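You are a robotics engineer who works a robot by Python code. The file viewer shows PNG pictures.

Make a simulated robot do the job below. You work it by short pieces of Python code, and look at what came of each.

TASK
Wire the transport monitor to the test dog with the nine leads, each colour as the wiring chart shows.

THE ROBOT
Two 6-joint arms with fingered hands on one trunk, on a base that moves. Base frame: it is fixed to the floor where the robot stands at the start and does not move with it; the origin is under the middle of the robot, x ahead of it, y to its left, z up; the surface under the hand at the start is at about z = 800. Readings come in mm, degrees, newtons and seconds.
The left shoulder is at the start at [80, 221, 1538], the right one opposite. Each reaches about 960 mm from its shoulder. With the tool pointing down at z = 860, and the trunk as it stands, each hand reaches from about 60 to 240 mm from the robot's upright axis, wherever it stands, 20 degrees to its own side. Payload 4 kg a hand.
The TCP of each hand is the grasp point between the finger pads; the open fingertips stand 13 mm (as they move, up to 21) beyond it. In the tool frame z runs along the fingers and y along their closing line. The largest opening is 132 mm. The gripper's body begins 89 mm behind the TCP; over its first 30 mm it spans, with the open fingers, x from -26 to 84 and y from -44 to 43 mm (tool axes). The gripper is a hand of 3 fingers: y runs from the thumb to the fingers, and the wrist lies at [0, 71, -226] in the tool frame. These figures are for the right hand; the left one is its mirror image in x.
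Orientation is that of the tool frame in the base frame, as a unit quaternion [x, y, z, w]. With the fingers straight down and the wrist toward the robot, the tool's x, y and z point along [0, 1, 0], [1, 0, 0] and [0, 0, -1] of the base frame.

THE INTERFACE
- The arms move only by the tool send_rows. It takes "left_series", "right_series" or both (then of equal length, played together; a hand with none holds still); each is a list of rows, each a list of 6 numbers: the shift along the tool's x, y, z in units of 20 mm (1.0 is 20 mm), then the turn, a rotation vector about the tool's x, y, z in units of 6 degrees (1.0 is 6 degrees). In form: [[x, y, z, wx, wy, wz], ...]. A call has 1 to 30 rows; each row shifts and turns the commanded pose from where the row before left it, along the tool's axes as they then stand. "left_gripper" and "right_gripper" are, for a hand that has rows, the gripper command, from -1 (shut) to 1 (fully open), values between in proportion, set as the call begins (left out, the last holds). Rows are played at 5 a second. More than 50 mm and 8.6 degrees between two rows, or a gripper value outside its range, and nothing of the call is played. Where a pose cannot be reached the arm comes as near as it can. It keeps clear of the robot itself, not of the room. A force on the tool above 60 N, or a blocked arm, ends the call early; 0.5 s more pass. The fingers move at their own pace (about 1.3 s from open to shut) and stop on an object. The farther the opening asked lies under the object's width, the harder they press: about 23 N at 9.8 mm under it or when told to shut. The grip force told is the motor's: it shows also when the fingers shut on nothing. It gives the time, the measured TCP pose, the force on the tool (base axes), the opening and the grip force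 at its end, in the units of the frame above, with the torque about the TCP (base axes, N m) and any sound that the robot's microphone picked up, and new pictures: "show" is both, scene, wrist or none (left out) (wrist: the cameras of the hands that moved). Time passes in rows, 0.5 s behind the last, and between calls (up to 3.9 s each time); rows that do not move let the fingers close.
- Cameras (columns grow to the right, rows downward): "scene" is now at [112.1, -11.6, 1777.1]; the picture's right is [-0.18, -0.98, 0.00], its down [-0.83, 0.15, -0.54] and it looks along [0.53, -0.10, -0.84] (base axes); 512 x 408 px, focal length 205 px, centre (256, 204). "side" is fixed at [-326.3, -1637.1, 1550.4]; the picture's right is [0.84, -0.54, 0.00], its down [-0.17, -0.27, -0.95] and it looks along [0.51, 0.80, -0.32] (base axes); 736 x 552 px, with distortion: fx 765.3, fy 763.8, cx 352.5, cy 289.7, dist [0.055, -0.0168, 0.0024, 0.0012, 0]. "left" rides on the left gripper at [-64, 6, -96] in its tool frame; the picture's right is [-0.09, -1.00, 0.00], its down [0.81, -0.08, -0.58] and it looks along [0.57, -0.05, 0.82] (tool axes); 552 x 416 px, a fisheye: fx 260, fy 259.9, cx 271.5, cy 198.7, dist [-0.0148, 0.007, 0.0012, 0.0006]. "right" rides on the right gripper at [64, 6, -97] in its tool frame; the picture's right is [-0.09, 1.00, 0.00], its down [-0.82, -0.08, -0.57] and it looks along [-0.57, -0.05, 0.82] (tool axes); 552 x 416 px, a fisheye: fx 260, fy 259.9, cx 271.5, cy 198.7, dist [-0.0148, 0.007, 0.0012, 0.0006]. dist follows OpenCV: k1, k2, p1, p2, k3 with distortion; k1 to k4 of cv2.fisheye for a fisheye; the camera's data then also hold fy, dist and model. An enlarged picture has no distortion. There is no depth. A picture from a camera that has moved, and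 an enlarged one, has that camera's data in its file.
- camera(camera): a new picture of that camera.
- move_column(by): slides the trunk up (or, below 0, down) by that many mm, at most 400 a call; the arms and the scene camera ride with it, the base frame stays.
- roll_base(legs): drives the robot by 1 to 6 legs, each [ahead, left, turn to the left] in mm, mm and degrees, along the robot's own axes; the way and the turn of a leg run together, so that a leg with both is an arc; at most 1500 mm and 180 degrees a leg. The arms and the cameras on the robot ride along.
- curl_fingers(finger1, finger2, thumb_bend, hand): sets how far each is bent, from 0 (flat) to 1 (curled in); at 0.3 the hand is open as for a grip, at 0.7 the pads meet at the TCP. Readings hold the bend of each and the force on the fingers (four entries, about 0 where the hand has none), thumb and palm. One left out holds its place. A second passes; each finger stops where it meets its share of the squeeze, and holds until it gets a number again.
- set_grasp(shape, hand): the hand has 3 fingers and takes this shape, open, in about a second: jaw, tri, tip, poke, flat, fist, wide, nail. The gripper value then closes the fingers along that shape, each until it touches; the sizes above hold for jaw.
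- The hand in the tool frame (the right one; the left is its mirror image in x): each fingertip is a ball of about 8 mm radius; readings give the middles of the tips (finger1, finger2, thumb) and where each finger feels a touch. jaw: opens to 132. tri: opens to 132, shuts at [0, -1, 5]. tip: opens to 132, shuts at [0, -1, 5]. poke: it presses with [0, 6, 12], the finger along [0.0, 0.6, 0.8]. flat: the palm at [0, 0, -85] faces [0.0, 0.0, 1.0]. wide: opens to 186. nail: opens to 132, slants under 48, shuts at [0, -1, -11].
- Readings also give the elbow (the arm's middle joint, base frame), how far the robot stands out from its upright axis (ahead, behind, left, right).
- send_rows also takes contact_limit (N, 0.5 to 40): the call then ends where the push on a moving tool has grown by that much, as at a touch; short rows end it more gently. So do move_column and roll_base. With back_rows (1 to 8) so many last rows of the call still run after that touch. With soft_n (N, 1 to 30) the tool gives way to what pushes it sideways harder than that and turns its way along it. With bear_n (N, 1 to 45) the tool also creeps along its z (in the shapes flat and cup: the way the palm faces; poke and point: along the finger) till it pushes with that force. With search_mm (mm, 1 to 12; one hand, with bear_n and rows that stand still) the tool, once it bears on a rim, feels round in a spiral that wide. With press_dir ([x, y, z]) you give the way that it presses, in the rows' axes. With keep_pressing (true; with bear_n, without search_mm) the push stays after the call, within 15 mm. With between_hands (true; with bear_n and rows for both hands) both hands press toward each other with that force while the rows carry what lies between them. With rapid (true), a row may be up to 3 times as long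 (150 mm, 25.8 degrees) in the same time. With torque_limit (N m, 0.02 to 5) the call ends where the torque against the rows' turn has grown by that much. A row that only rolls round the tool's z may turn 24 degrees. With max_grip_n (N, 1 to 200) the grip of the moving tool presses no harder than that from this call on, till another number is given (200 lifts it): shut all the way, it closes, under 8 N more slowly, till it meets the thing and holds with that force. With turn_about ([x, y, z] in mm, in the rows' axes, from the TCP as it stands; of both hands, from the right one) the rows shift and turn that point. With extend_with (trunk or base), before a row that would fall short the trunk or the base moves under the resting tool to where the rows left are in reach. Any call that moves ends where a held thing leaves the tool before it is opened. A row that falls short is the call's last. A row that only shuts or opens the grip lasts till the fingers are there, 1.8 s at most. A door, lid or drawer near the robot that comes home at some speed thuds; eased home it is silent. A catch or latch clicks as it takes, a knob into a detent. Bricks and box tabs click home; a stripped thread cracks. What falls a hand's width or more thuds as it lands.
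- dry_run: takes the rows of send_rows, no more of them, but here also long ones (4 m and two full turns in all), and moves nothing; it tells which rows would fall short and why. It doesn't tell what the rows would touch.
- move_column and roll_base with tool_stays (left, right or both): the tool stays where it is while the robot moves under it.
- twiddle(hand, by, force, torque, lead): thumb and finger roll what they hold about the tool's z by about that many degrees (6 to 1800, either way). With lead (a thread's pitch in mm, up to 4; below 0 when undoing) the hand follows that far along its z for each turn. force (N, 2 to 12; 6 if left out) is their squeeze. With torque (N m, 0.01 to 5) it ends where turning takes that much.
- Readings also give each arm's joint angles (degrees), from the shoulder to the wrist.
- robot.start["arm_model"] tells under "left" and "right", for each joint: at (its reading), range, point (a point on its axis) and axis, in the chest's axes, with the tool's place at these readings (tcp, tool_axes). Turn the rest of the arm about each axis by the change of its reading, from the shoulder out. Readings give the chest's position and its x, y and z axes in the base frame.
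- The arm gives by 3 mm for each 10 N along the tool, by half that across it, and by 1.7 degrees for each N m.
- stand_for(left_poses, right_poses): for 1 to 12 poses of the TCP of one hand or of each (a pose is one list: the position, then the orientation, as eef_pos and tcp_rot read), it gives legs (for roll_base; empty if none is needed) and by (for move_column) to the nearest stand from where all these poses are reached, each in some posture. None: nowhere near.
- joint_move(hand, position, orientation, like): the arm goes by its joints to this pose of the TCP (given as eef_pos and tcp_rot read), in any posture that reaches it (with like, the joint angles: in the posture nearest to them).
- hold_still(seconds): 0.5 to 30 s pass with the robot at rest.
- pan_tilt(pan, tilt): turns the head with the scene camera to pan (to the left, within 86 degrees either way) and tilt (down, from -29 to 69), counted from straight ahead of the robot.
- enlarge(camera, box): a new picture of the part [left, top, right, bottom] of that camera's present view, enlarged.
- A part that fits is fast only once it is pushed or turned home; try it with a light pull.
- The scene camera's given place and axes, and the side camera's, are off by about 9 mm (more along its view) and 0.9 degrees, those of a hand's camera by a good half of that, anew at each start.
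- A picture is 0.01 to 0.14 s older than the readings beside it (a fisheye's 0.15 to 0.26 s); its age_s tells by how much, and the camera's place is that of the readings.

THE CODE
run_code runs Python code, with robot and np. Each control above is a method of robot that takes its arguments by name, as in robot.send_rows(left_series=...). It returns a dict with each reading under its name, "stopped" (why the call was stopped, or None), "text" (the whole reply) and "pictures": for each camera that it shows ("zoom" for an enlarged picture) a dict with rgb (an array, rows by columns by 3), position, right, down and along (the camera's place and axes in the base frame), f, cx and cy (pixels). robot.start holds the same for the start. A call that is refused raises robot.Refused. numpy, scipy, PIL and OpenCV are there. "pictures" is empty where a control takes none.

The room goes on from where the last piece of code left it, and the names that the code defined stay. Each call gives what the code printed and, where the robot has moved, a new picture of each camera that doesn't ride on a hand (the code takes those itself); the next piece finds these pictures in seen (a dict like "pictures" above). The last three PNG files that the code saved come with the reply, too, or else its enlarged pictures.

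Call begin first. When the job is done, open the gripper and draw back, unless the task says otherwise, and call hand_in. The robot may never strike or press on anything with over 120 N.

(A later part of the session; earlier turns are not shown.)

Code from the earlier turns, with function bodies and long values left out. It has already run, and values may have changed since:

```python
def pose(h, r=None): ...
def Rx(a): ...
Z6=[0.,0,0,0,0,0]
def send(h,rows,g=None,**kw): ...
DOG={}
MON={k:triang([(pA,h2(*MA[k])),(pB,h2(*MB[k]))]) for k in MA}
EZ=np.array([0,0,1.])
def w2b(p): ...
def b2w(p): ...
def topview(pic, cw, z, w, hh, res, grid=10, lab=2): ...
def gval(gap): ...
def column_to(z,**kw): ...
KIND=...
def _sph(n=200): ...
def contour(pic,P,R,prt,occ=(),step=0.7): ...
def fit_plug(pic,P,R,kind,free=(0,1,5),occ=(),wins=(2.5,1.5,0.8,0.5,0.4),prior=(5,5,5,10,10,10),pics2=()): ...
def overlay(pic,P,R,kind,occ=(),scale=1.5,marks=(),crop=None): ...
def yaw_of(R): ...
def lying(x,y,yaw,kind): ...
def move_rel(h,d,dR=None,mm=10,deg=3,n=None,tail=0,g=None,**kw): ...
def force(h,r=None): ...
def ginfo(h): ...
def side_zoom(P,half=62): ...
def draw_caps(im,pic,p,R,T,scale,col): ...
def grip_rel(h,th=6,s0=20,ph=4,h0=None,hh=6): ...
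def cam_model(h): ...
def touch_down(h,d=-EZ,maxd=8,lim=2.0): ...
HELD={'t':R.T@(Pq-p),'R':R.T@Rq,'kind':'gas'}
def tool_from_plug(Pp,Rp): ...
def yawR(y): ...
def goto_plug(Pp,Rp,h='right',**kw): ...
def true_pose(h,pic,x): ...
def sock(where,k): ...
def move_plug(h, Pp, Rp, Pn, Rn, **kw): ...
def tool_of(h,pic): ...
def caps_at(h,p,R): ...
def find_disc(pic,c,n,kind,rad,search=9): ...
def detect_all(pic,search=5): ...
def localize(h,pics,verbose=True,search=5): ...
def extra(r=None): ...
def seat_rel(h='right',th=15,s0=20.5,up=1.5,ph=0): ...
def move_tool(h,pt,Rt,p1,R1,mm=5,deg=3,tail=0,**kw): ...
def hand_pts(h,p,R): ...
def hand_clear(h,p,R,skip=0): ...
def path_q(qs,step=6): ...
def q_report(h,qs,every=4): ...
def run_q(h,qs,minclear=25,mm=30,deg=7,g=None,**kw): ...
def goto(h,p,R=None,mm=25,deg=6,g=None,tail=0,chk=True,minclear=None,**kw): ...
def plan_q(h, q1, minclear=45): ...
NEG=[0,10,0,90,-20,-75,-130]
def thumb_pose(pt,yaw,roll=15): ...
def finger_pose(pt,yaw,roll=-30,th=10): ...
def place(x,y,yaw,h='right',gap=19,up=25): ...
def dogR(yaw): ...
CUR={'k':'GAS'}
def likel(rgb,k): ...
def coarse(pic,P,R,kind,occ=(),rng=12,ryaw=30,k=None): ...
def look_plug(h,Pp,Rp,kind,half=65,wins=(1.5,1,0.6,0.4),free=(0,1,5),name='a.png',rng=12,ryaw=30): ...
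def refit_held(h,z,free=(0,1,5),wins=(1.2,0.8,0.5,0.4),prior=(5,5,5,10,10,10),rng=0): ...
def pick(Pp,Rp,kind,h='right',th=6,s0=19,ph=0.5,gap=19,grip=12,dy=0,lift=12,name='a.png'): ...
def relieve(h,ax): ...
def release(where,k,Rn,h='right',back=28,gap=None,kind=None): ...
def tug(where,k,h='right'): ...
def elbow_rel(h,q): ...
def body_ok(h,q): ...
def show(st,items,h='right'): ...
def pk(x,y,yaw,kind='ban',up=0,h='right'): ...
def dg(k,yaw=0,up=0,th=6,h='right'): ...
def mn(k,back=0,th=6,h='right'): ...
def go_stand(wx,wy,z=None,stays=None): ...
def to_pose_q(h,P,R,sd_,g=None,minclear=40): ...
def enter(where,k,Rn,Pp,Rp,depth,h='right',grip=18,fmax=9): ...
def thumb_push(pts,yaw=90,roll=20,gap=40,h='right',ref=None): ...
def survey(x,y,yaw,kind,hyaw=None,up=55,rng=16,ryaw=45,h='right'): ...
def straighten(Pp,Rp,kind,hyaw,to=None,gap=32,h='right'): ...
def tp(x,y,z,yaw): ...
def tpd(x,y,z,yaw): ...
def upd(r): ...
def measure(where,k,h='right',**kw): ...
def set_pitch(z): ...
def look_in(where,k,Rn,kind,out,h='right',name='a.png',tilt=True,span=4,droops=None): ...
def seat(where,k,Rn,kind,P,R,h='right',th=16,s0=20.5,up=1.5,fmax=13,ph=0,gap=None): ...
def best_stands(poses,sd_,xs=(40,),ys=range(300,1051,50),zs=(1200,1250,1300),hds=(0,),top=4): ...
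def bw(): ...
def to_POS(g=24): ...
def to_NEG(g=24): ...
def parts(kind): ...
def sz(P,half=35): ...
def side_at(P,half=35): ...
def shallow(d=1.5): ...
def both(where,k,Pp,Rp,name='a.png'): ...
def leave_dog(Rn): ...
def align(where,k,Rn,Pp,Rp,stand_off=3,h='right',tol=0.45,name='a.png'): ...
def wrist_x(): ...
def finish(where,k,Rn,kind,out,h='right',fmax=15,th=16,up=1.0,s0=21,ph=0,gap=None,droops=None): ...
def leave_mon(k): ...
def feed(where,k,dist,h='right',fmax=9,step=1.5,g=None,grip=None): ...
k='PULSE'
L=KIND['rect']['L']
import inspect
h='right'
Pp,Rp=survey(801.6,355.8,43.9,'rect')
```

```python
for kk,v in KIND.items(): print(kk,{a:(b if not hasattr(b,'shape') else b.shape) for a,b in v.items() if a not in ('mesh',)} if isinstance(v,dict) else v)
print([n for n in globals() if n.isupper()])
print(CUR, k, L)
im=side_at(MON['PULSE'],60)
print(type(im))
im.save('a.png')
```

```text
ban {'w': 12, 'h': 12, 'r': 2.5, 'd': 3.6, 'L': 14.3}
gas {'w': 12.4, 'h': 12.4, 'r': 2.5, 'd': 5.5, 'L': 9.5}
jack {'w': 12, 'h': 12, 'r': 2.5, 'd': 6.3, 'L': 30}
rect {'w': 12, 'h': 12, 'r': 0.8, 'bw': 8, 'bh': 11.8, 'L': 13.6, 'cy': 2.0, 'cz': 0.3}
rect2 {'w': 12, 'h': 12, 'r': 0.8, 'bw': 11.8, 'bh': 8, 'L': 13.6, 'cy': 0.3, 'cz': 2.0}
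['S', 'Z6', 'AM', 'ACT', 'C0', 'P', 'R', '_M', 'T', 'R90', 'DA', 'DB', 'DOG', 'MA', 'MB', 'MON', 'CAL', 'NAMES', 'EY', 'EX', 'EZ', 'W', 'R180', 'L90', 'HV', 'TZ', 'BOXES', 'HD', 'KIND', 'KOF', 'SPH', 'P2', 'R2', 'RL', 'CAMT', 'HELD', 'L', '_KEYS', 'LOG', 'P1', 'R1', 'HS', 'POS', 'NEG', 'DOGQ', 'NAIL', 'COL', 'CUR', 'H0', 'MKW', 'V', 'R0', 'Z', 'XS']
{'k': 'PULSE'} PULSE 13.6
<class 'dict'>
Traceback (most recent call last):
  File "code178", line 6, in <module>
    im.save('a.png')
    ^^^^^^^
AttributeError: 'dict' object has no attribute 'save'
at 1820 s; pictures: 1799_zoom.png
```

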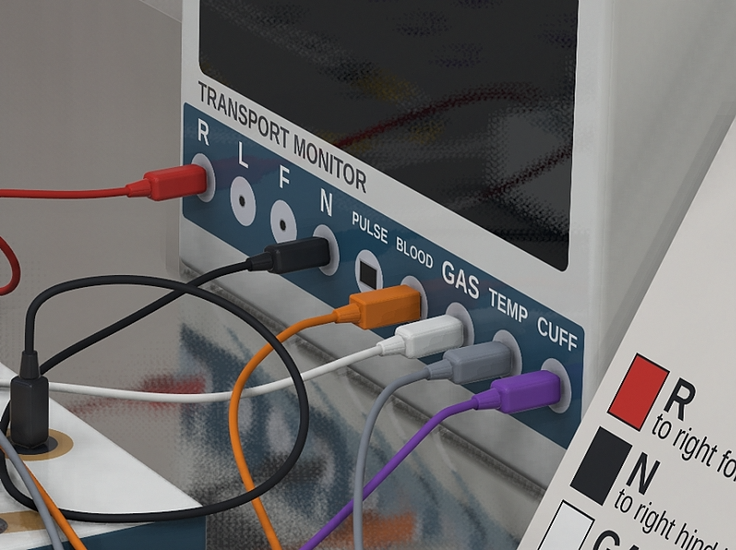

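```python
r=pick(Pp,Rp,'rect',s0=16)
print(ginfo(h))
print(HELD.keys())
```

```text
plug [799.61 353.79 806.  ] yaw 44.0 score 0.85 inl 0.93 186 cam-eef [-1.62 -1.84 -0.3 ]
gap 20.2 gf 0.1 tips [[12.1, 17.4, 4.8], [-12.2, 17.3, 5.0], [-0.1, -19.0, 4.1]] ff [2.1, 0.0, 0.0, 0.0, 0.1, 0.1] F [ 0.06 -0.44  1.44] T [0.0, 0.04, 0.02] p [789.18 343.61 816.7 ] stop None [('right_touch', [[16.2, 15.6, 14.1], None, None])]
gap 9.9 gf 12.4 tips [[11.4, 12.0, 5.5], [-11.7, 12.2, 4.9], [-0.1, -13.1, 2.6]] ff [7.0, 5.9, 0.1, 0.0, 11.3, 0.0] F [-0.46  0.55  1.95] T [-0.01, -0.04, -0.03] p [789.18 343.61 816.4 ] stop None [('right_touch', [[12.4, 6.9, 6.0], [-11.1, 6.0, 4.7], [-0.2, -6.3, 4.5]])]
held t [-15.42  -0.61  11.47] axis [-0.99 -0.01  0.1 ] moved [-0.08 -0.86  0.  ] inl 0.77 121
gap 9.8 gf 11.7 tips [[11.4, 12.0, 5.5], [-11.8, 11.6, 5.3], [-0.1, -13.1, 2.6]] ff [5.1, 6.1, 0.1, 0.1, 11.2, 0.1] F [-0.01  0.22 -0.15] T [0.01, 0.01, 0.02] p [789.02 344.29 827.1 ] stop None [('right_touch', [[12.2, 6.7, 5.3], [-11.0, 4.3, 4.6], [-0.4, -7.1, 3.7]])]
held t [-15.39  -0.79  11.46] axis [-0.99 -0.01  0.1 ] moved [ 0.03 -0.18 -0.01] inl 0.74 119
gap 9.8 gf 11.7 tips [[11.4, 12.0, 5.5], [-11.8, 11.6, 5.3], [-0.1, -13.1, 2.6]] ff [5.1, 6.1, 0.1, 0.1, 11.2, 0.1] F [-0.01  0.22 -0.15] T [0.01, 0.01, 0.02] p [789.02 344.29 827.1 ] stop None [('right_touch', [[12.2, 6.7, 5.3], [-11.0, 4.3, 4.6], [-0.4, -7.1, 3.7]])]
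None
dict_keys(['t', 'R', 'kind'])
at 1831 s; pictures: scene, side, a.png
```

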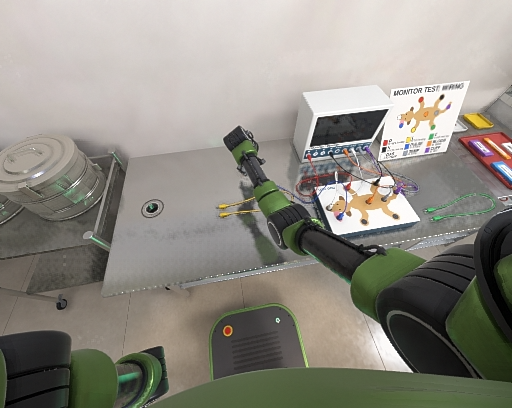

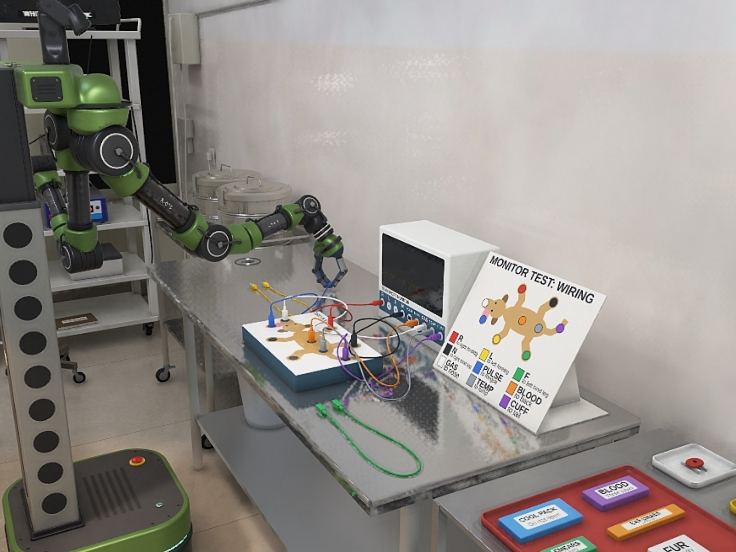

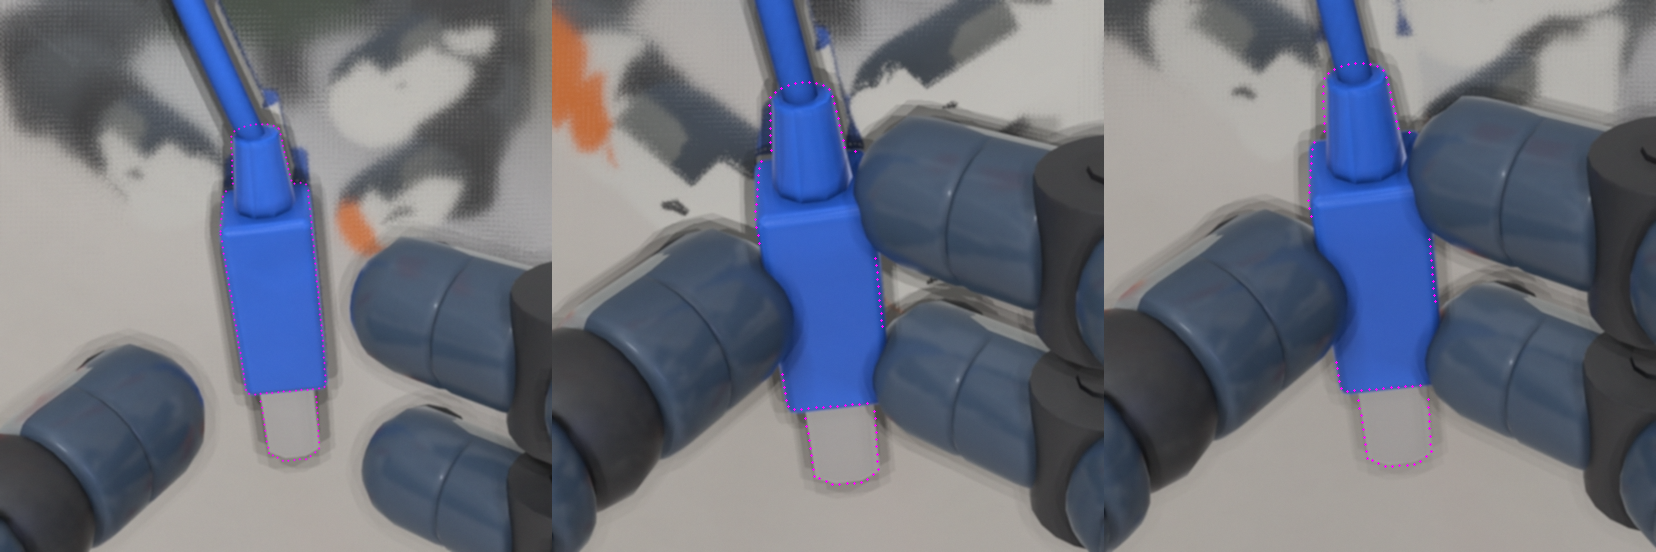

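```python
goto_plug(w2b([790,360,850]), yawR(45))
for a in (-20,-35,-52):
    goto_plug(w2b([790,360,850]), yawR(45)@Rx(a))
ginfo(h)
P,R=pose(h); print(b2w(P), R.round(2))
r=robot.camera(camera='right'); from PIL import Image
Image.fromarray(r['pictures']['right']['rgb']).resize((1104,832)).save('a.png')
side_at(w2b([790,360,840]),100)
```

```text
gap 9.8 gf 12.3 tips [[11.4, 12.0, 5.5], [-11.8, 11.6, 5.3], [-0.1, -13.1, 2.6]] ff [5.2, 6.1, 0.1, 0.0, 11.1, 0.1] F [-0.63  0.35 -0.3 ] T [-0.02, -0.01, -0.04] p [772.19 354.16 854.8 ] stop None [('right_touch', [[11.8, 6.1, 5.3], [-11.9, 5.9, 4.8], [-0.3, -7.0, 4.6]])]
[772.19 354.16 854.8 ] [[-0.71 -0.41  0.58]
 [-0.7   0.47 -0.53]
 [-0.06 -0.78 -0.62]]
at 1836 s; pictures: scene, side, a.png
```

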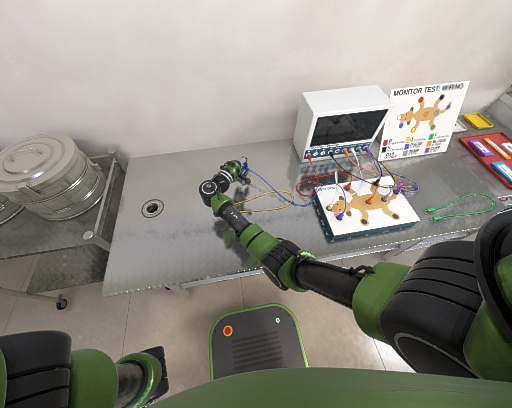

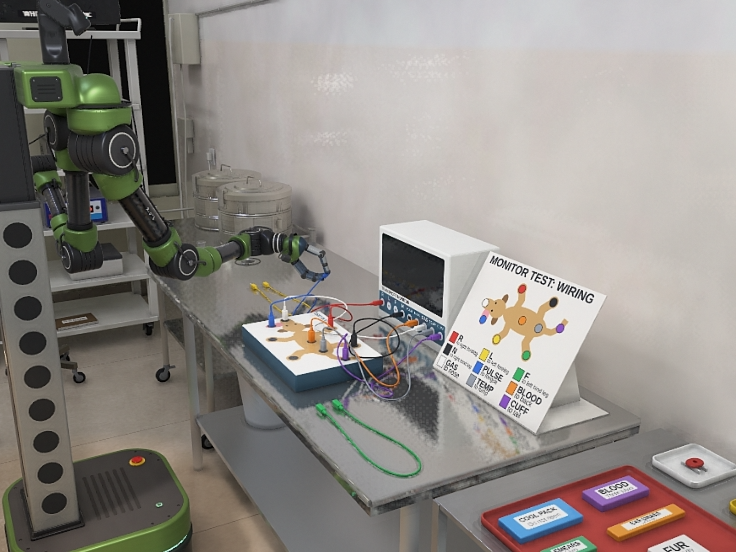

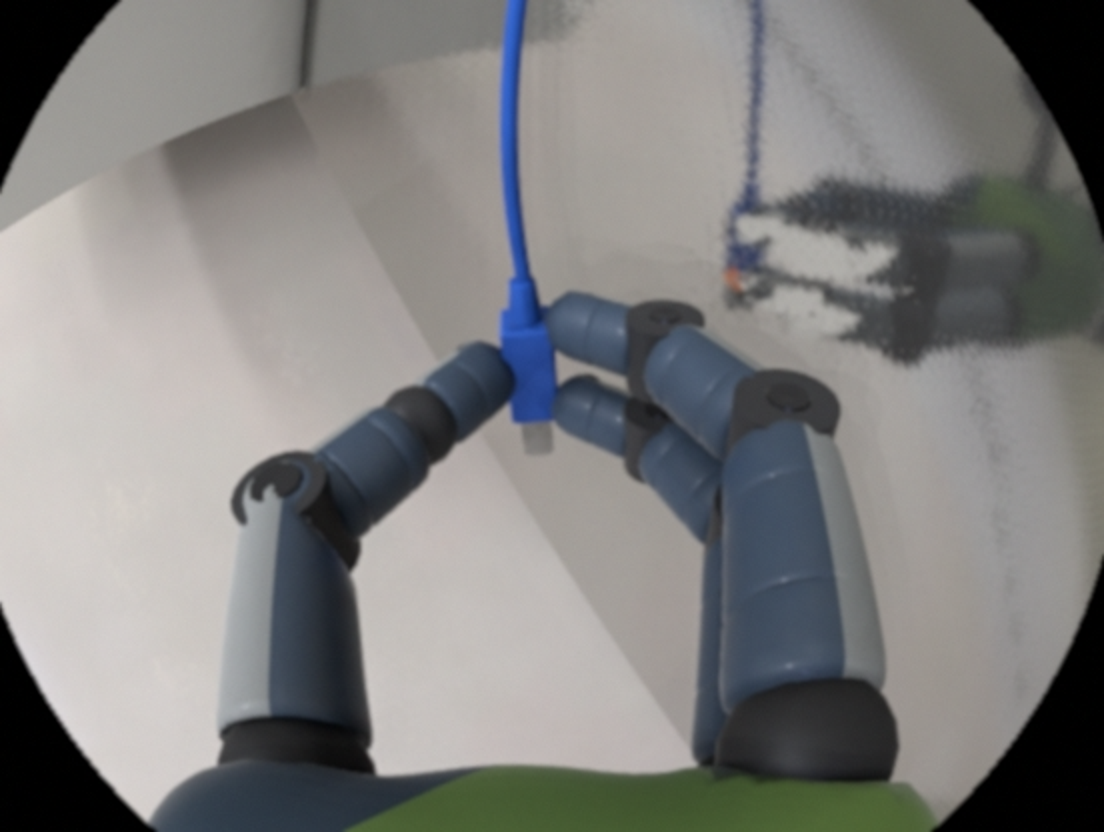

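```python
goto_plug(w2b([790,360,836]), yawR(45)@Rx(-52))
r=move_rel(h,-EZ*14,mm=2,contact_limit=2.0)
ginfo(h)
P,R=pose(h); print(b2w(P))
r=robot.camera(camera='right'); im1=Image.fromarray(r['pictures']['right']['rgb'])
z=side_at(w2b([790,360,825]),60)
```

```text
gap 9.8 gf 12.4 tips [[11.4, 12.0, 5.5], [-11.8, 11.6, 5.3], [-0.1, -13.1, 2.6]] ff [5.1, 6.2, 0.0, 0.0, 11.1, 0.1] F [-0.52  0.25  0.2 ] T [0.04, -0.02, -0.02] p [773.17 354.44 828.9 ] stop None [('right_touch', [[11.6, 6.2, 5.0], [-10.7, 5.0, 5.2], [-0.2, -6.9, 3.9]])]
[773.17 354.44 828.9 ]
at 1838 s; pictures: scene, side, 1825_zoom.png
```

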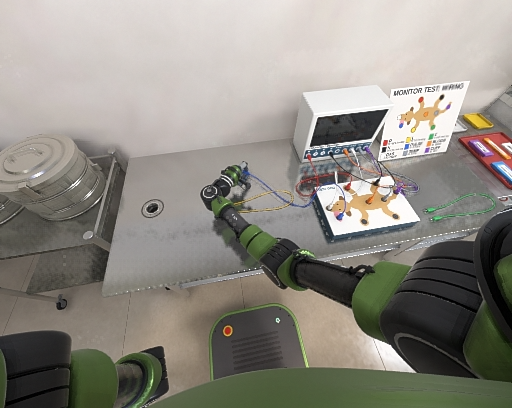

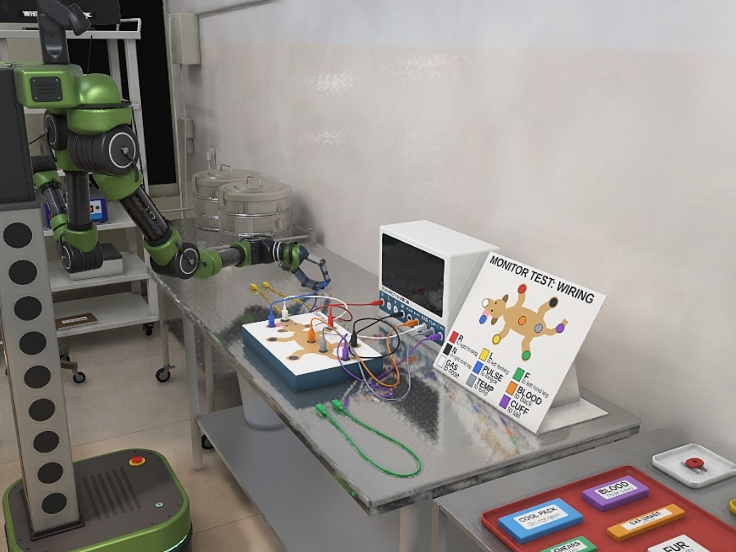

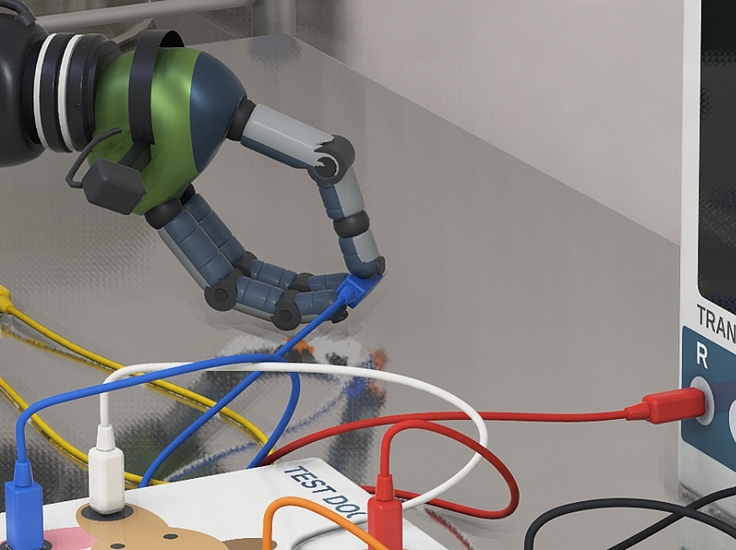

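```python
move_rel(h,EZ*3.5,mm=2)
r=send(h,[Z6]*4,g=gval(18))
ginfo(h)
r=robot.camera(camera='right'); im1=Image.fromarray(r['pictures']['right']['rgb'])
im1.resize((1104,832)).save('a.png')
```

```text
gap 17.6 gf 0.1 tips [[12.9, 16.9, 4.8], [-10.8, 17.1, 4.9], [0.0, -18.6, 4.4]] ff [0.0, 0.0, 0.0, 0.1, 0.0, 0.1] F [-0.04  0.02  0.03] T [0.02, -0.02, -0.03] p [772.93 354.92 831.5 ] stop None []
at 1840 s; pictures: scene, side, a.png
```

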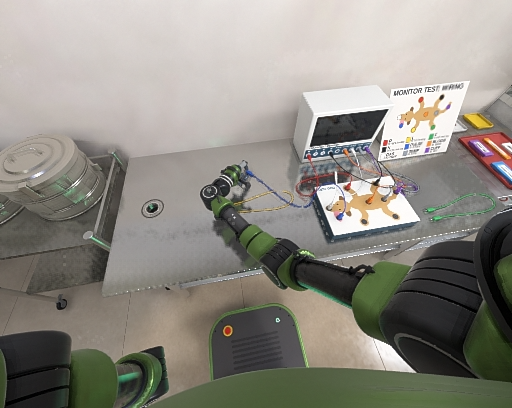

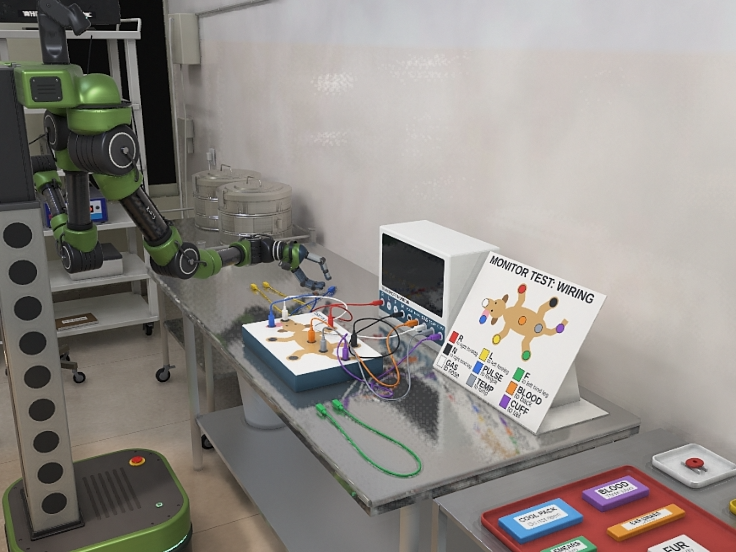

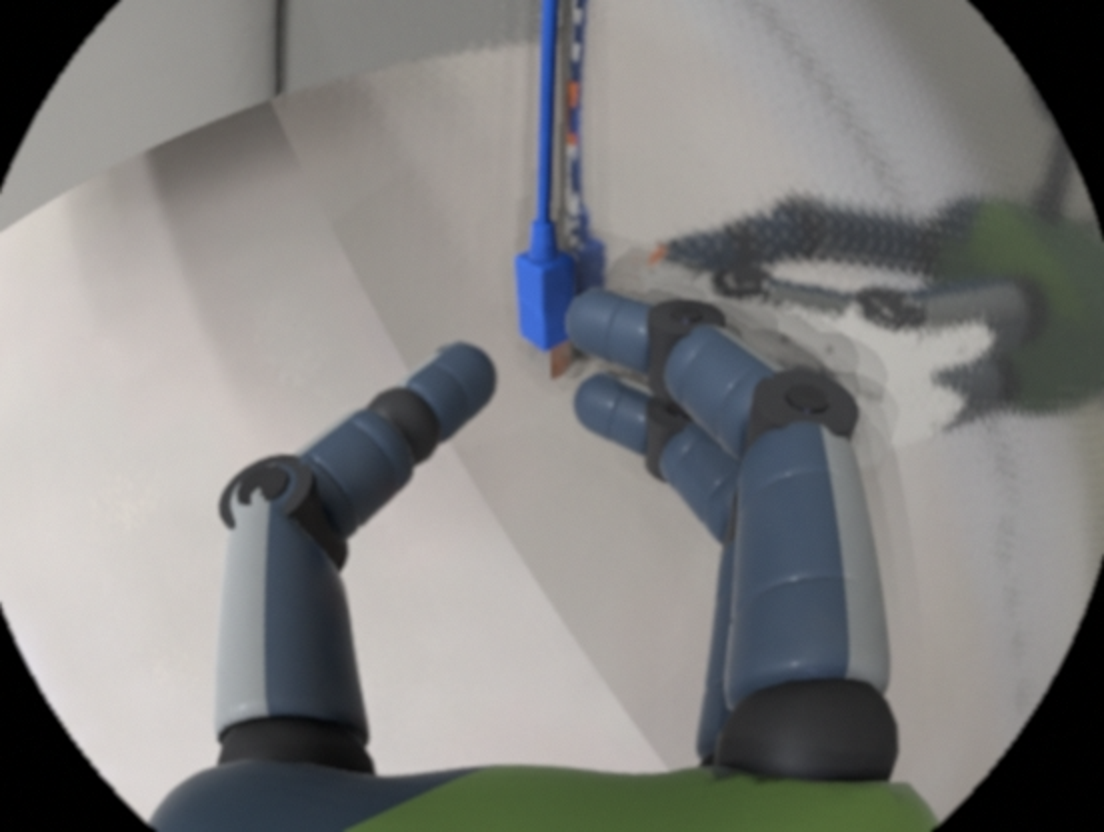

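```python
move_rel(h,EZ*35,mm=8)
P,R=pk(797,352,45,up=55); goto(h,P,R,g=gval(24))
Pp,Rp=survey(797,352,45,'rect')
```

```text
plug [799.67 343.7  806.  ] yaw 40.1 score 0.82 inl 0.85 185 cam-eef [ 0.52 -0.18  0.05]
at 1845 s; pictures: scene, side, a.png
```

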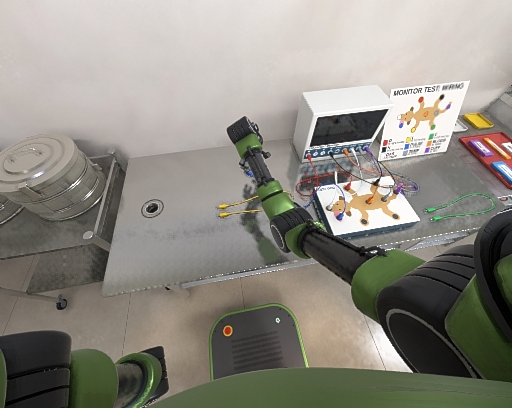

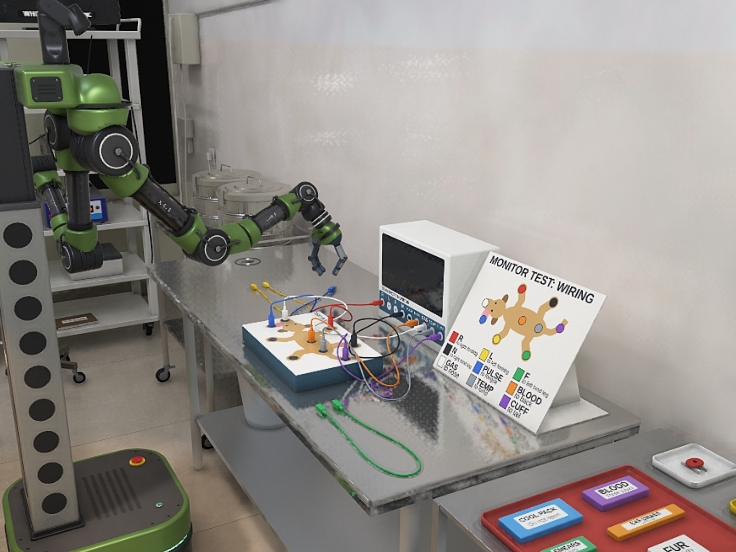

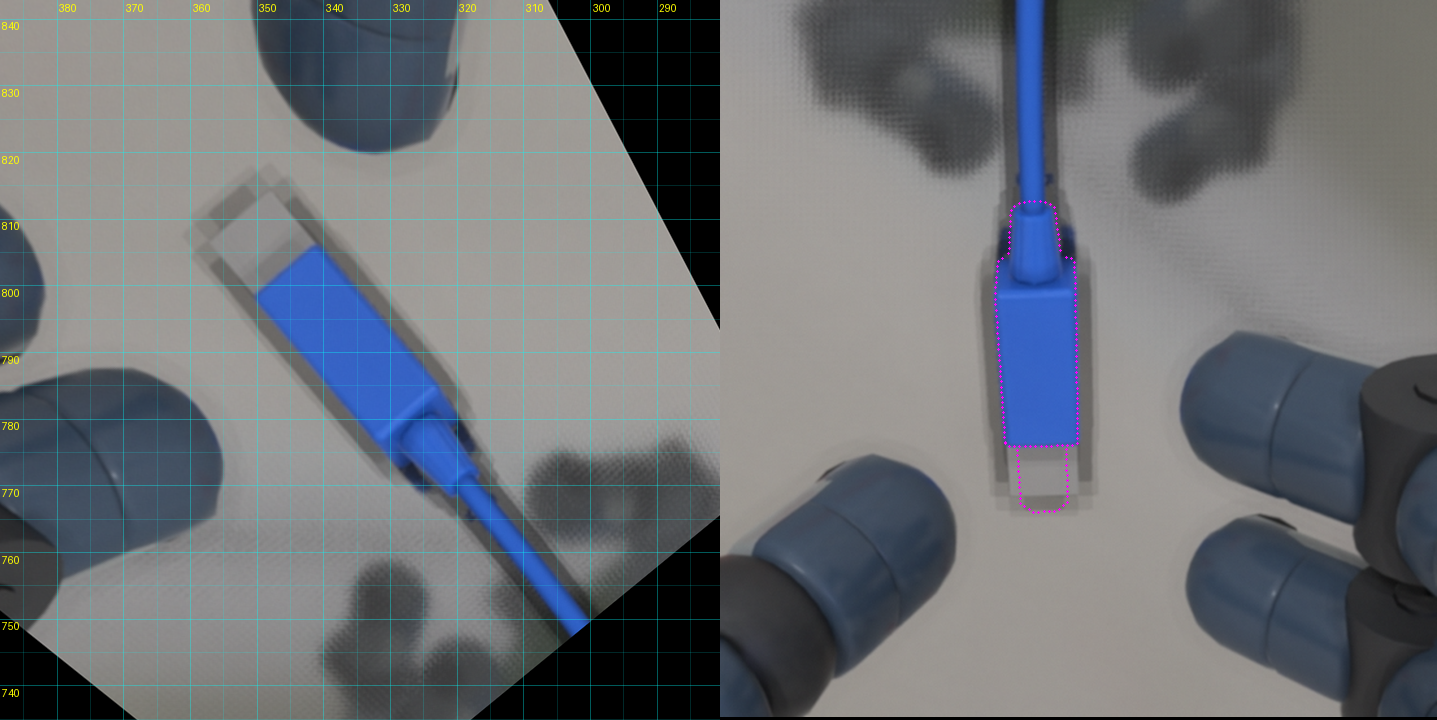

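```python
Pp,Rp=survey(799.7,343.7,40.1,'rect2')
r=pick(Pp,Rp,'rect2',s0=16)
```

```text
plug [800.06 344.41 806.  ] yaw 40.1 score 0.82 inl 0.9 184 cam-eef [-0.04  1.62 -0.95]
plug [800.03 344.37 806.  ] yaw 40.5 score 0.88 inl 0.83 186 cam-eef [-0.21 -1.16  0.83]
gap 17.9 gf 0.1 tips [[12.1, 16.1, 5.1], [-11.8, 18.4, 6.0], [0.0, -17.4, 4.5]] ff [3.8, 0.0, 0.0, 0.1, 0.1, 0.1] F [-0.31  0.59  3.33] T [-0.01, 0.07, -0.01] p [786.69 335.46 815.3 ] stop None [('right_touch', [[16.4, 15.9, 14.0], None, None])]
gap 9.5 gf 11.4 tips [[12.2, 13.1, 5.2], [-12.0, 12.6, 5.1], [0.0, -11.6, 4.3]] ff [8.2, 6.3, 0.1, 0.0, 11.7, 0.0] F [-0.6   0.56  3.46] T [0.0, 0.05, -0.02] p [787.15 335.9  815.2 ] stop None [('right_touch', [[13.0, 8.6, 7.7], [-11.1, 5.9, 5.4], [-0.6, -6.2, 3.5]])]
held t [-16.12  -0.33  11.54] axis [-0.99 -0.04  0.1 ] moved [-0.78 -0.58  0.08] inl 0.76 115
gap 9.5 gf 11.9 tips [[12.2, 13.1, 5.2], [-12.0, 12.6, 5.1], [0.0, -11.6, 4.3]] ff [5.3, 6.3, 0.0, 0.1, 11.7, 0.1] F [ 0.04  0.08 -0.3 ] T [-0.01, 0.03, 0.0] p [787.58 334.43 826.7 ] stop None [('right_touch', [[11.4, 6.5, 4.7], [-10.8, 6.5, 4.8], [0.1, -5.2, 4.2]])]
held t [-16.1   -0.35  11.54] axis [-0.99 -0.03  0.1 ] moved [ 0.02 -0.02 -0.  ] inl 0.72 116
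at 1856 s; pictures: scene, side, a.png
```

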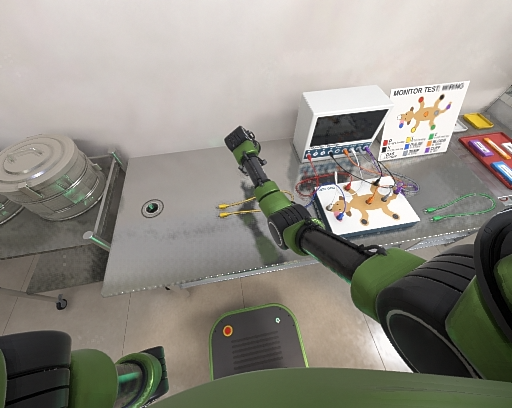

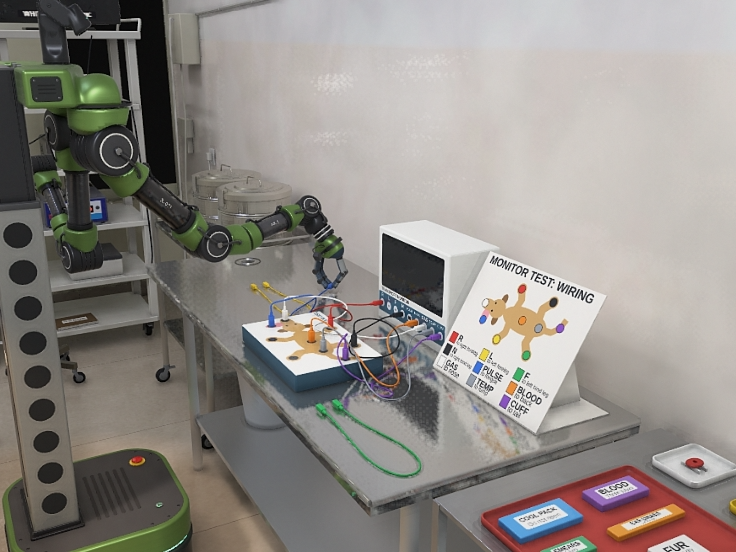

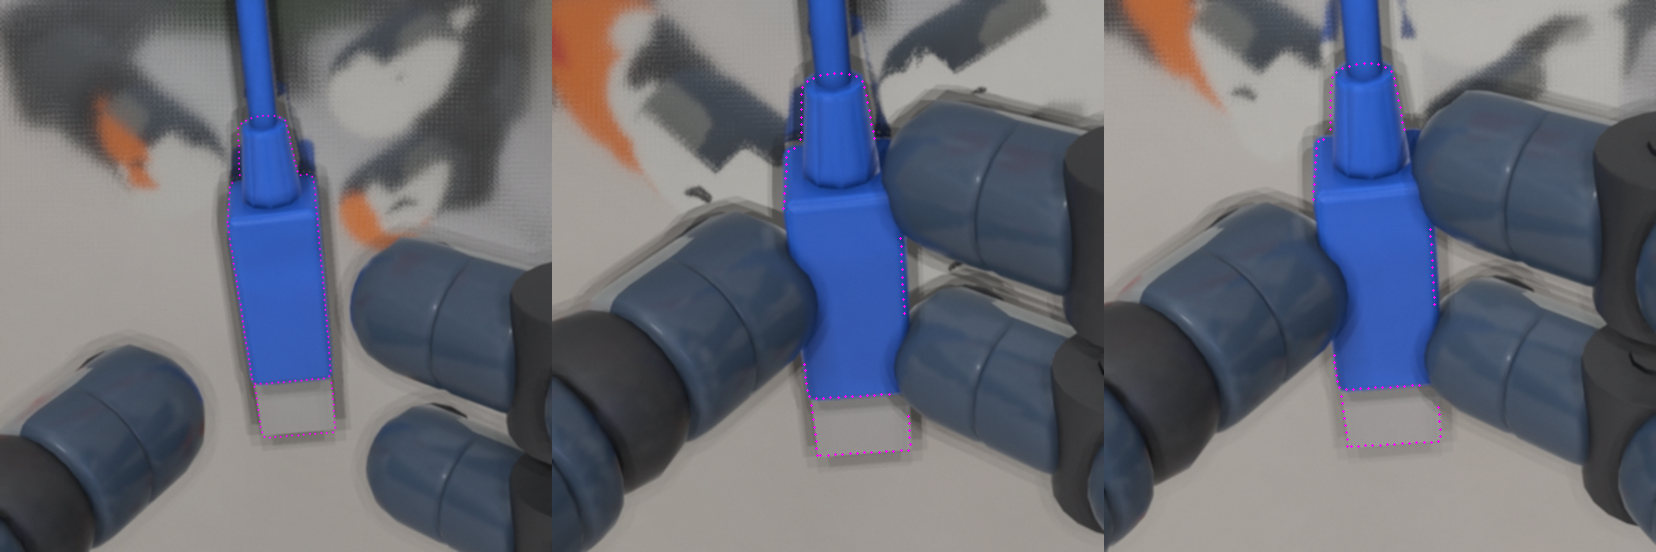

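```python
print(b2w(DOG['PULSE']), bw())
goto_plug(w2b([780,335,880]), yawR(35))
goto_plug(w2b([690,260,920]), yawR(15))
ginfo(h)
column_to(1560)
ginfo(h); print(wrist_x())
go_stand(40,200)
ginfo(h); print(b2w(pose(h)[0]))
```

```text
[476.7   40.94 845.36] [ 59.4  424.05   0.  ]
gap 9.4 gf 11.9 tips [[12.2, 13.1, 5.2], [-12.0, 12.6, 5.1], [0.0, -11.6, 4.3]] ff [5.9, 6.1, 0.0, 0.0, 12.1, 0.0] F [ 1.26  0.51 -0.4 ] T [0.01, 0.01, 0.01] p [675.59 254.29 929.2 ] stop None [('right_touch', [[12.3, 7.0, 3.0], [-11.1, 5.9, 4.8], [-0.2, -6.3, 3.9]])]
chest [98.2, 414.8, 1557.8] None
gap 8.4 gf 12.5 tips [[11.5, 12.1, 4.6], [-12.0, 12.6, 5.1], [0.0, -11.6, 4.3]] ff [5.6, 5.6, 0.0, 0.0, 11.1, 0.1] F [ 0.07  0.31 -0.1 ] T [0.02, -0.01, -0.02] p [ 675.21  257.37 1197.2 ] stop None [('right_touch', [[12.8, 6.1, 5.6], [-11.2, 6.5, 4.9], [0.0, -6.1, 4.1]])]
[ 633.3   316.24 1422.8 ]
base [60.0, 193.3, -4.3] None
gap 8.4 gf 11.6 tips [[11.5, 12.1, 4.6], [-12.0, 12.6, 5.1], [-0.3, -12.8, 3.3]] ff [5.4, 5.6, 0.0, 0.0, 11.1, 0.0] F [0.1  0.01 0.  ] T [0.0, 0.02, 0.01] p [ 658.78   31.45 1197.9 ] stop None [('right_touch', [[12.4, 6.5, 5.7], [-11.8, 6.5, 5.8], [-0.7, -5.6, 4.2]])]
[ 658.78   31.45 1197.9 ]
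at 1866 s; pictures: scene, side
```

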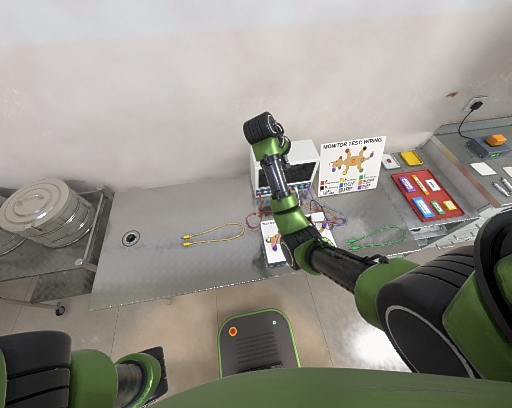

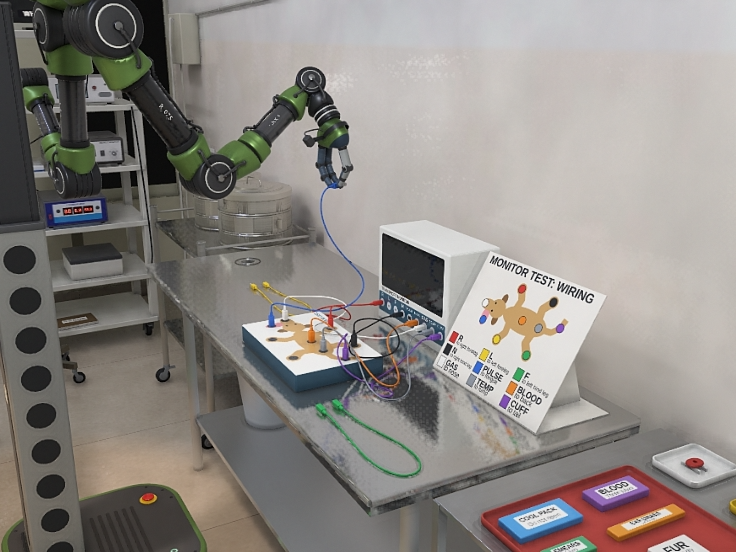

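```python
go_stand(40,-30)
ginfo(h); print(b2w(pose(h)[0]))
z=side_at(w2b([600,-80,960]),220)
```

```text
base [35.9, -30.7, -5.1] None
gap 8.3 gf 11.4 tips [[11.5, 12.1, 4.6], [-12.0, 12.6, 5.1], [0.3, -11.9, 3.9]] ff [5.7, 5.0, 0.1, 0.0, 10.8, 0.1] F [ 0.24 -0.48  0.  ] T [0.0, 0.01, 0.02] p [ 653.18 -198.93 1197.3 ] stop None [('right_touch', [[12.3, 5.8, 4.0], [-11.0, 5.8, 5.7], [0.3, -6.6, 3.7]])]
[ 653.18 -198.93 1197.3 ]
at 1869 s; pictures: scene, side, 1859_zoom.png
```

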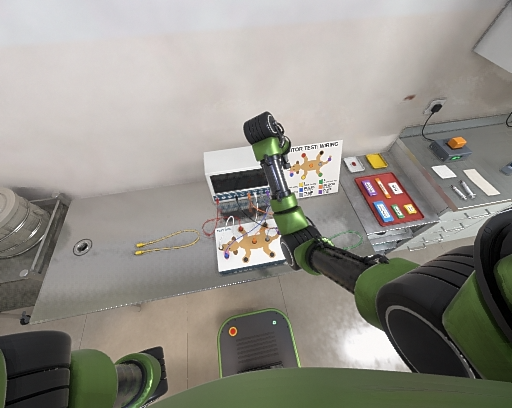

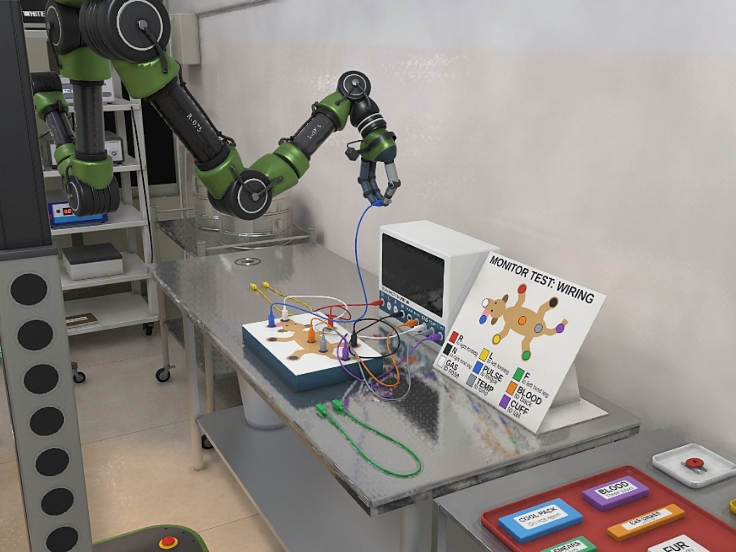

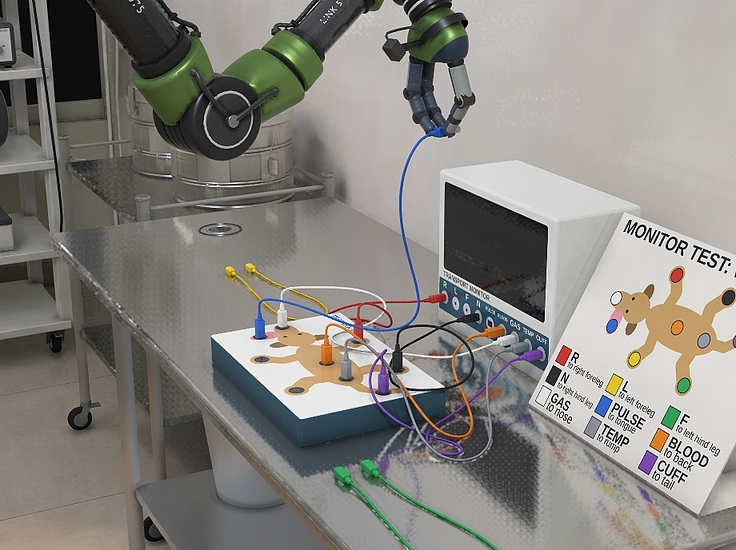

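```python
show((40,-30,1330),[('a',*tp(690,-280,960,0),NEG),('b',*tp(680,-200,1000,15),NEG)])
show((40,-30,1400),[('a',*tp(690,-280,1000,0),NEG)])
for y in (120,150,175,200):
    show((40,y,1300),[('sock',*tp(808,-85,850,0),NEG),('pre',*tp(770,-85,850,0),NEG),('up',*tp(730,-120,930,0),NEG)])
```

```text
stand (40, -30, 1330)
Traceback (most recent call last):
  File "code188", line 1, in <module>
    show((40,-30,1330),[('a',*tp(690,-280,960,0),NEG),('b',*tp(680,-200,1000,15),NEG)])
    ~~~~^^^^^^^^^^^^^^^^^^^^^^^^^^^^^^^^^^^^^^^^^^^^^^^^^^^^^^^^^^^^^^^^^^^^^^^^^^^^^^^
ValueError: too many values to unpack (expected 3)
at 1869 s; pictures: none, as the robot has not moved
```

```python
show((40,-30,1330),[('a',tp(690,-280,960,0),NEG),('b',tp(680,-200,1000,15),NEG)])
show((40,-30,1400),[('a',tp(690,-280,1000,0),NEG)])
for y in (120,150,175,200):
    show((40,y,1300),[('sock',tp(808,-85,850,0),NEG),('pre',tp(770,-85,850,0),NEG),('up',tp(730,-120,930,0),NEG)])
```

```text
stand (40, -30, 1330)
    a [  -4.   31.   93.  -44. -113. -108.] err 0.0 margin 2 arm 130 body 292
    b [ -12.   32.   99.  -43. -114. -118.] err 0.0 margin 1 arm 133 body 294
stand (40, -30, 1400)
    a [  -4.   29.   91.  -43. -110. -105.] err 0.1 margin 5 arm 192 body 281
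stand (40, 120, 1300)
    sock [ -7.  49.  47. -40. -94. -86.] err 0.0 margin 21 arm 10 body 371
    pre [  -8.   41.   63.  -41. -100.  -90.] err 0.0 margin 15 arm 44 body 336
    up [  -5.   37.   83.  -43. -110. -104.] err 0.0 margin 5 arm 116 body 321
stand (40, 150, 1300)
    sock [ -5.  48.  49. -40. -93. -88.] err 0.0 margin 22 arm 10 body 369
    pre [ -5.  40.  64. -40. -98. -93.] err 0.0 margin 17 arm 44 body 334
    up [  -2.   37.   83.  -42. -109. -106.] err 0.0 margin 6 arm 115 body 320
stand (40, 175, 1300)
    sock [ -3.  48.  49. -40. -92. -90.] err 0.0 margin 23 arm 10 body 368
    pre [ -3.  40.  64. -40. -97. -95.] err 0.0 margin 18 arm 44 body 334
    up [   1.   37.   84.  -42. -107. -108.] err 0.0 margin 8 arm 115 body 320
stand (40, 200, 1300)
    sock [ -0.  48.  50. -39. -90. -92.] err 0.0 margin 25 arm 10 body 368
    pre [ -0.  40.  65. -40. -96. -96.] err 0.0 margin 19 arm 44 body 333
    up [   3.   37.   83.  -41. -106. -110.] err 0.0 margin 9 arm 115 body 320
at 1869 s; pictures: none, as the robot has not moved
```

```python
goto_plug(w2b([700,-280,1170]), yawR(0))
ginfo(h)
column_to(1400)
ginfo(h)
z=side_at(w2b([620,-130,900]),200)
```

```text
gap 8.3 gf 12.3 tips [[11.5, 12.1, 4.6], [-12.0, 12.6, 5.1], [0.3, -11.9, 3.9]] ff [5.6, 5.0, 0.1, 0.0, 10.8, 0.1] F [0.35 0.53 0.2 ] T [-0.03, -0.02, 0.0] p [ 681.12 -280.09 1180.4 ] stop None [('right_touch', [[11.4, 6.0, 3.7], [-10.9, 6.5, 5.2], [-0.2, -6.1, 4.9]])]
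chest [37.9, -31.0, 1401.5] None
gap 8.4 gf 12.2 tips [[11.5, 12.1, 4.6], [-12.0, 12.6, 5.1], [0.3, -11.9, 3.9]] ff [5.8, 5.1, 0.0, 0.1, 11.0, 0.0] F [ 0.09  0.11 -0.7 ] T [0.01, -0.01, 0.06] p [ 681.93 -281.32 1022.2 ] stop None [('right_touch', [[12.1, 5.7, 5.1], [-10.6, 5.7, 4.2], [0.1, -5.9, 4.0]])]
at 1873 s; pictures: scene, side, 1863_zoom.png
```

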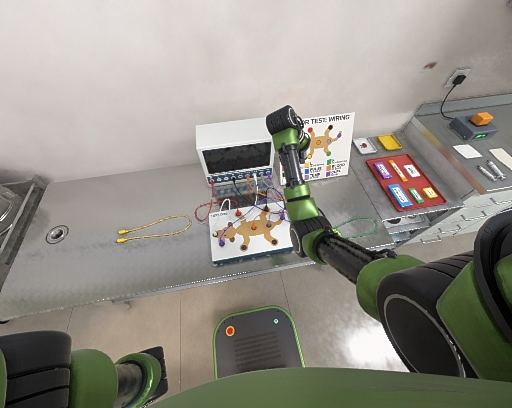

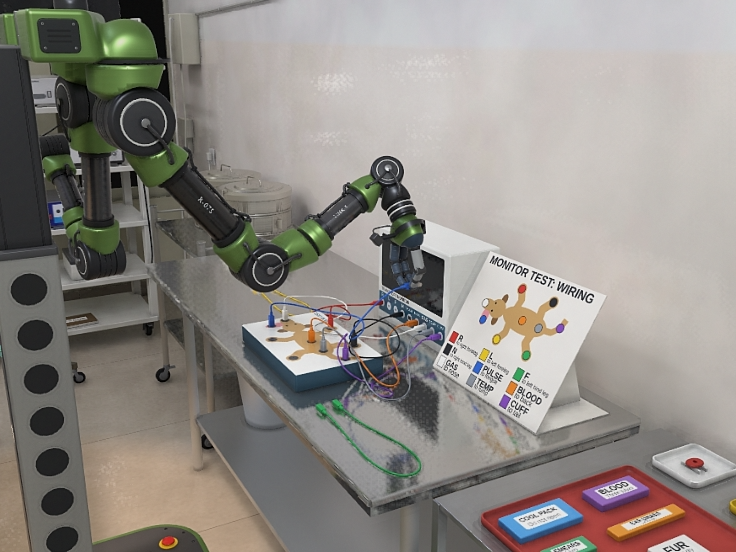

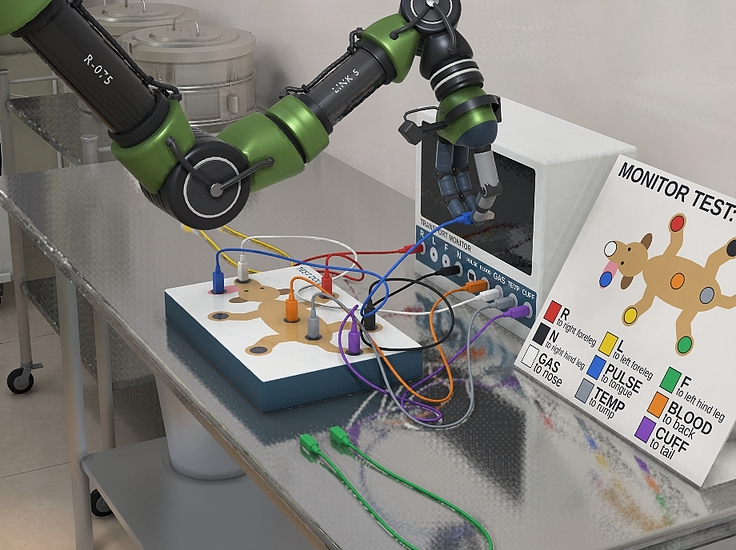

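```python
goto_plug(w2b([720,-280,1010]), yawR(0))
column_to(1345)
go_stand(40,175)
ginfo(h); print(b2w(pose(h)[0]), wrist_x())
z=side_at(w2b([650,-100,900]),160)
```

```text
chest [38.7, -30.1, 1343.5] None
base [51.9, 171.8, -5.2] None
gap 8.5 gf 12.0 tips [[11.5, 12.1, 4.6], [-12.0, 12.6, 5.1], [0.3, -11.9, 3.9]] ff [5.9, 5.4, 0.0, 0.0, 11.2, 0.0] F [ 0.63 -0.35  0.1 ] T [0.01, 0.0, 0.03] p [704.25 -75.57 966.  ] stop None [('right_touch', [[12.3, 6.2, 4.1], [-10.4, 6.1, 5.3], [0.2, -5.9, 4.0]])]
[704.25 -75.57 966.  ] [ 678.47   -7.39 1191.4 ]
at 1877 s; pictures: scene, side, 1868_zoom.png
```

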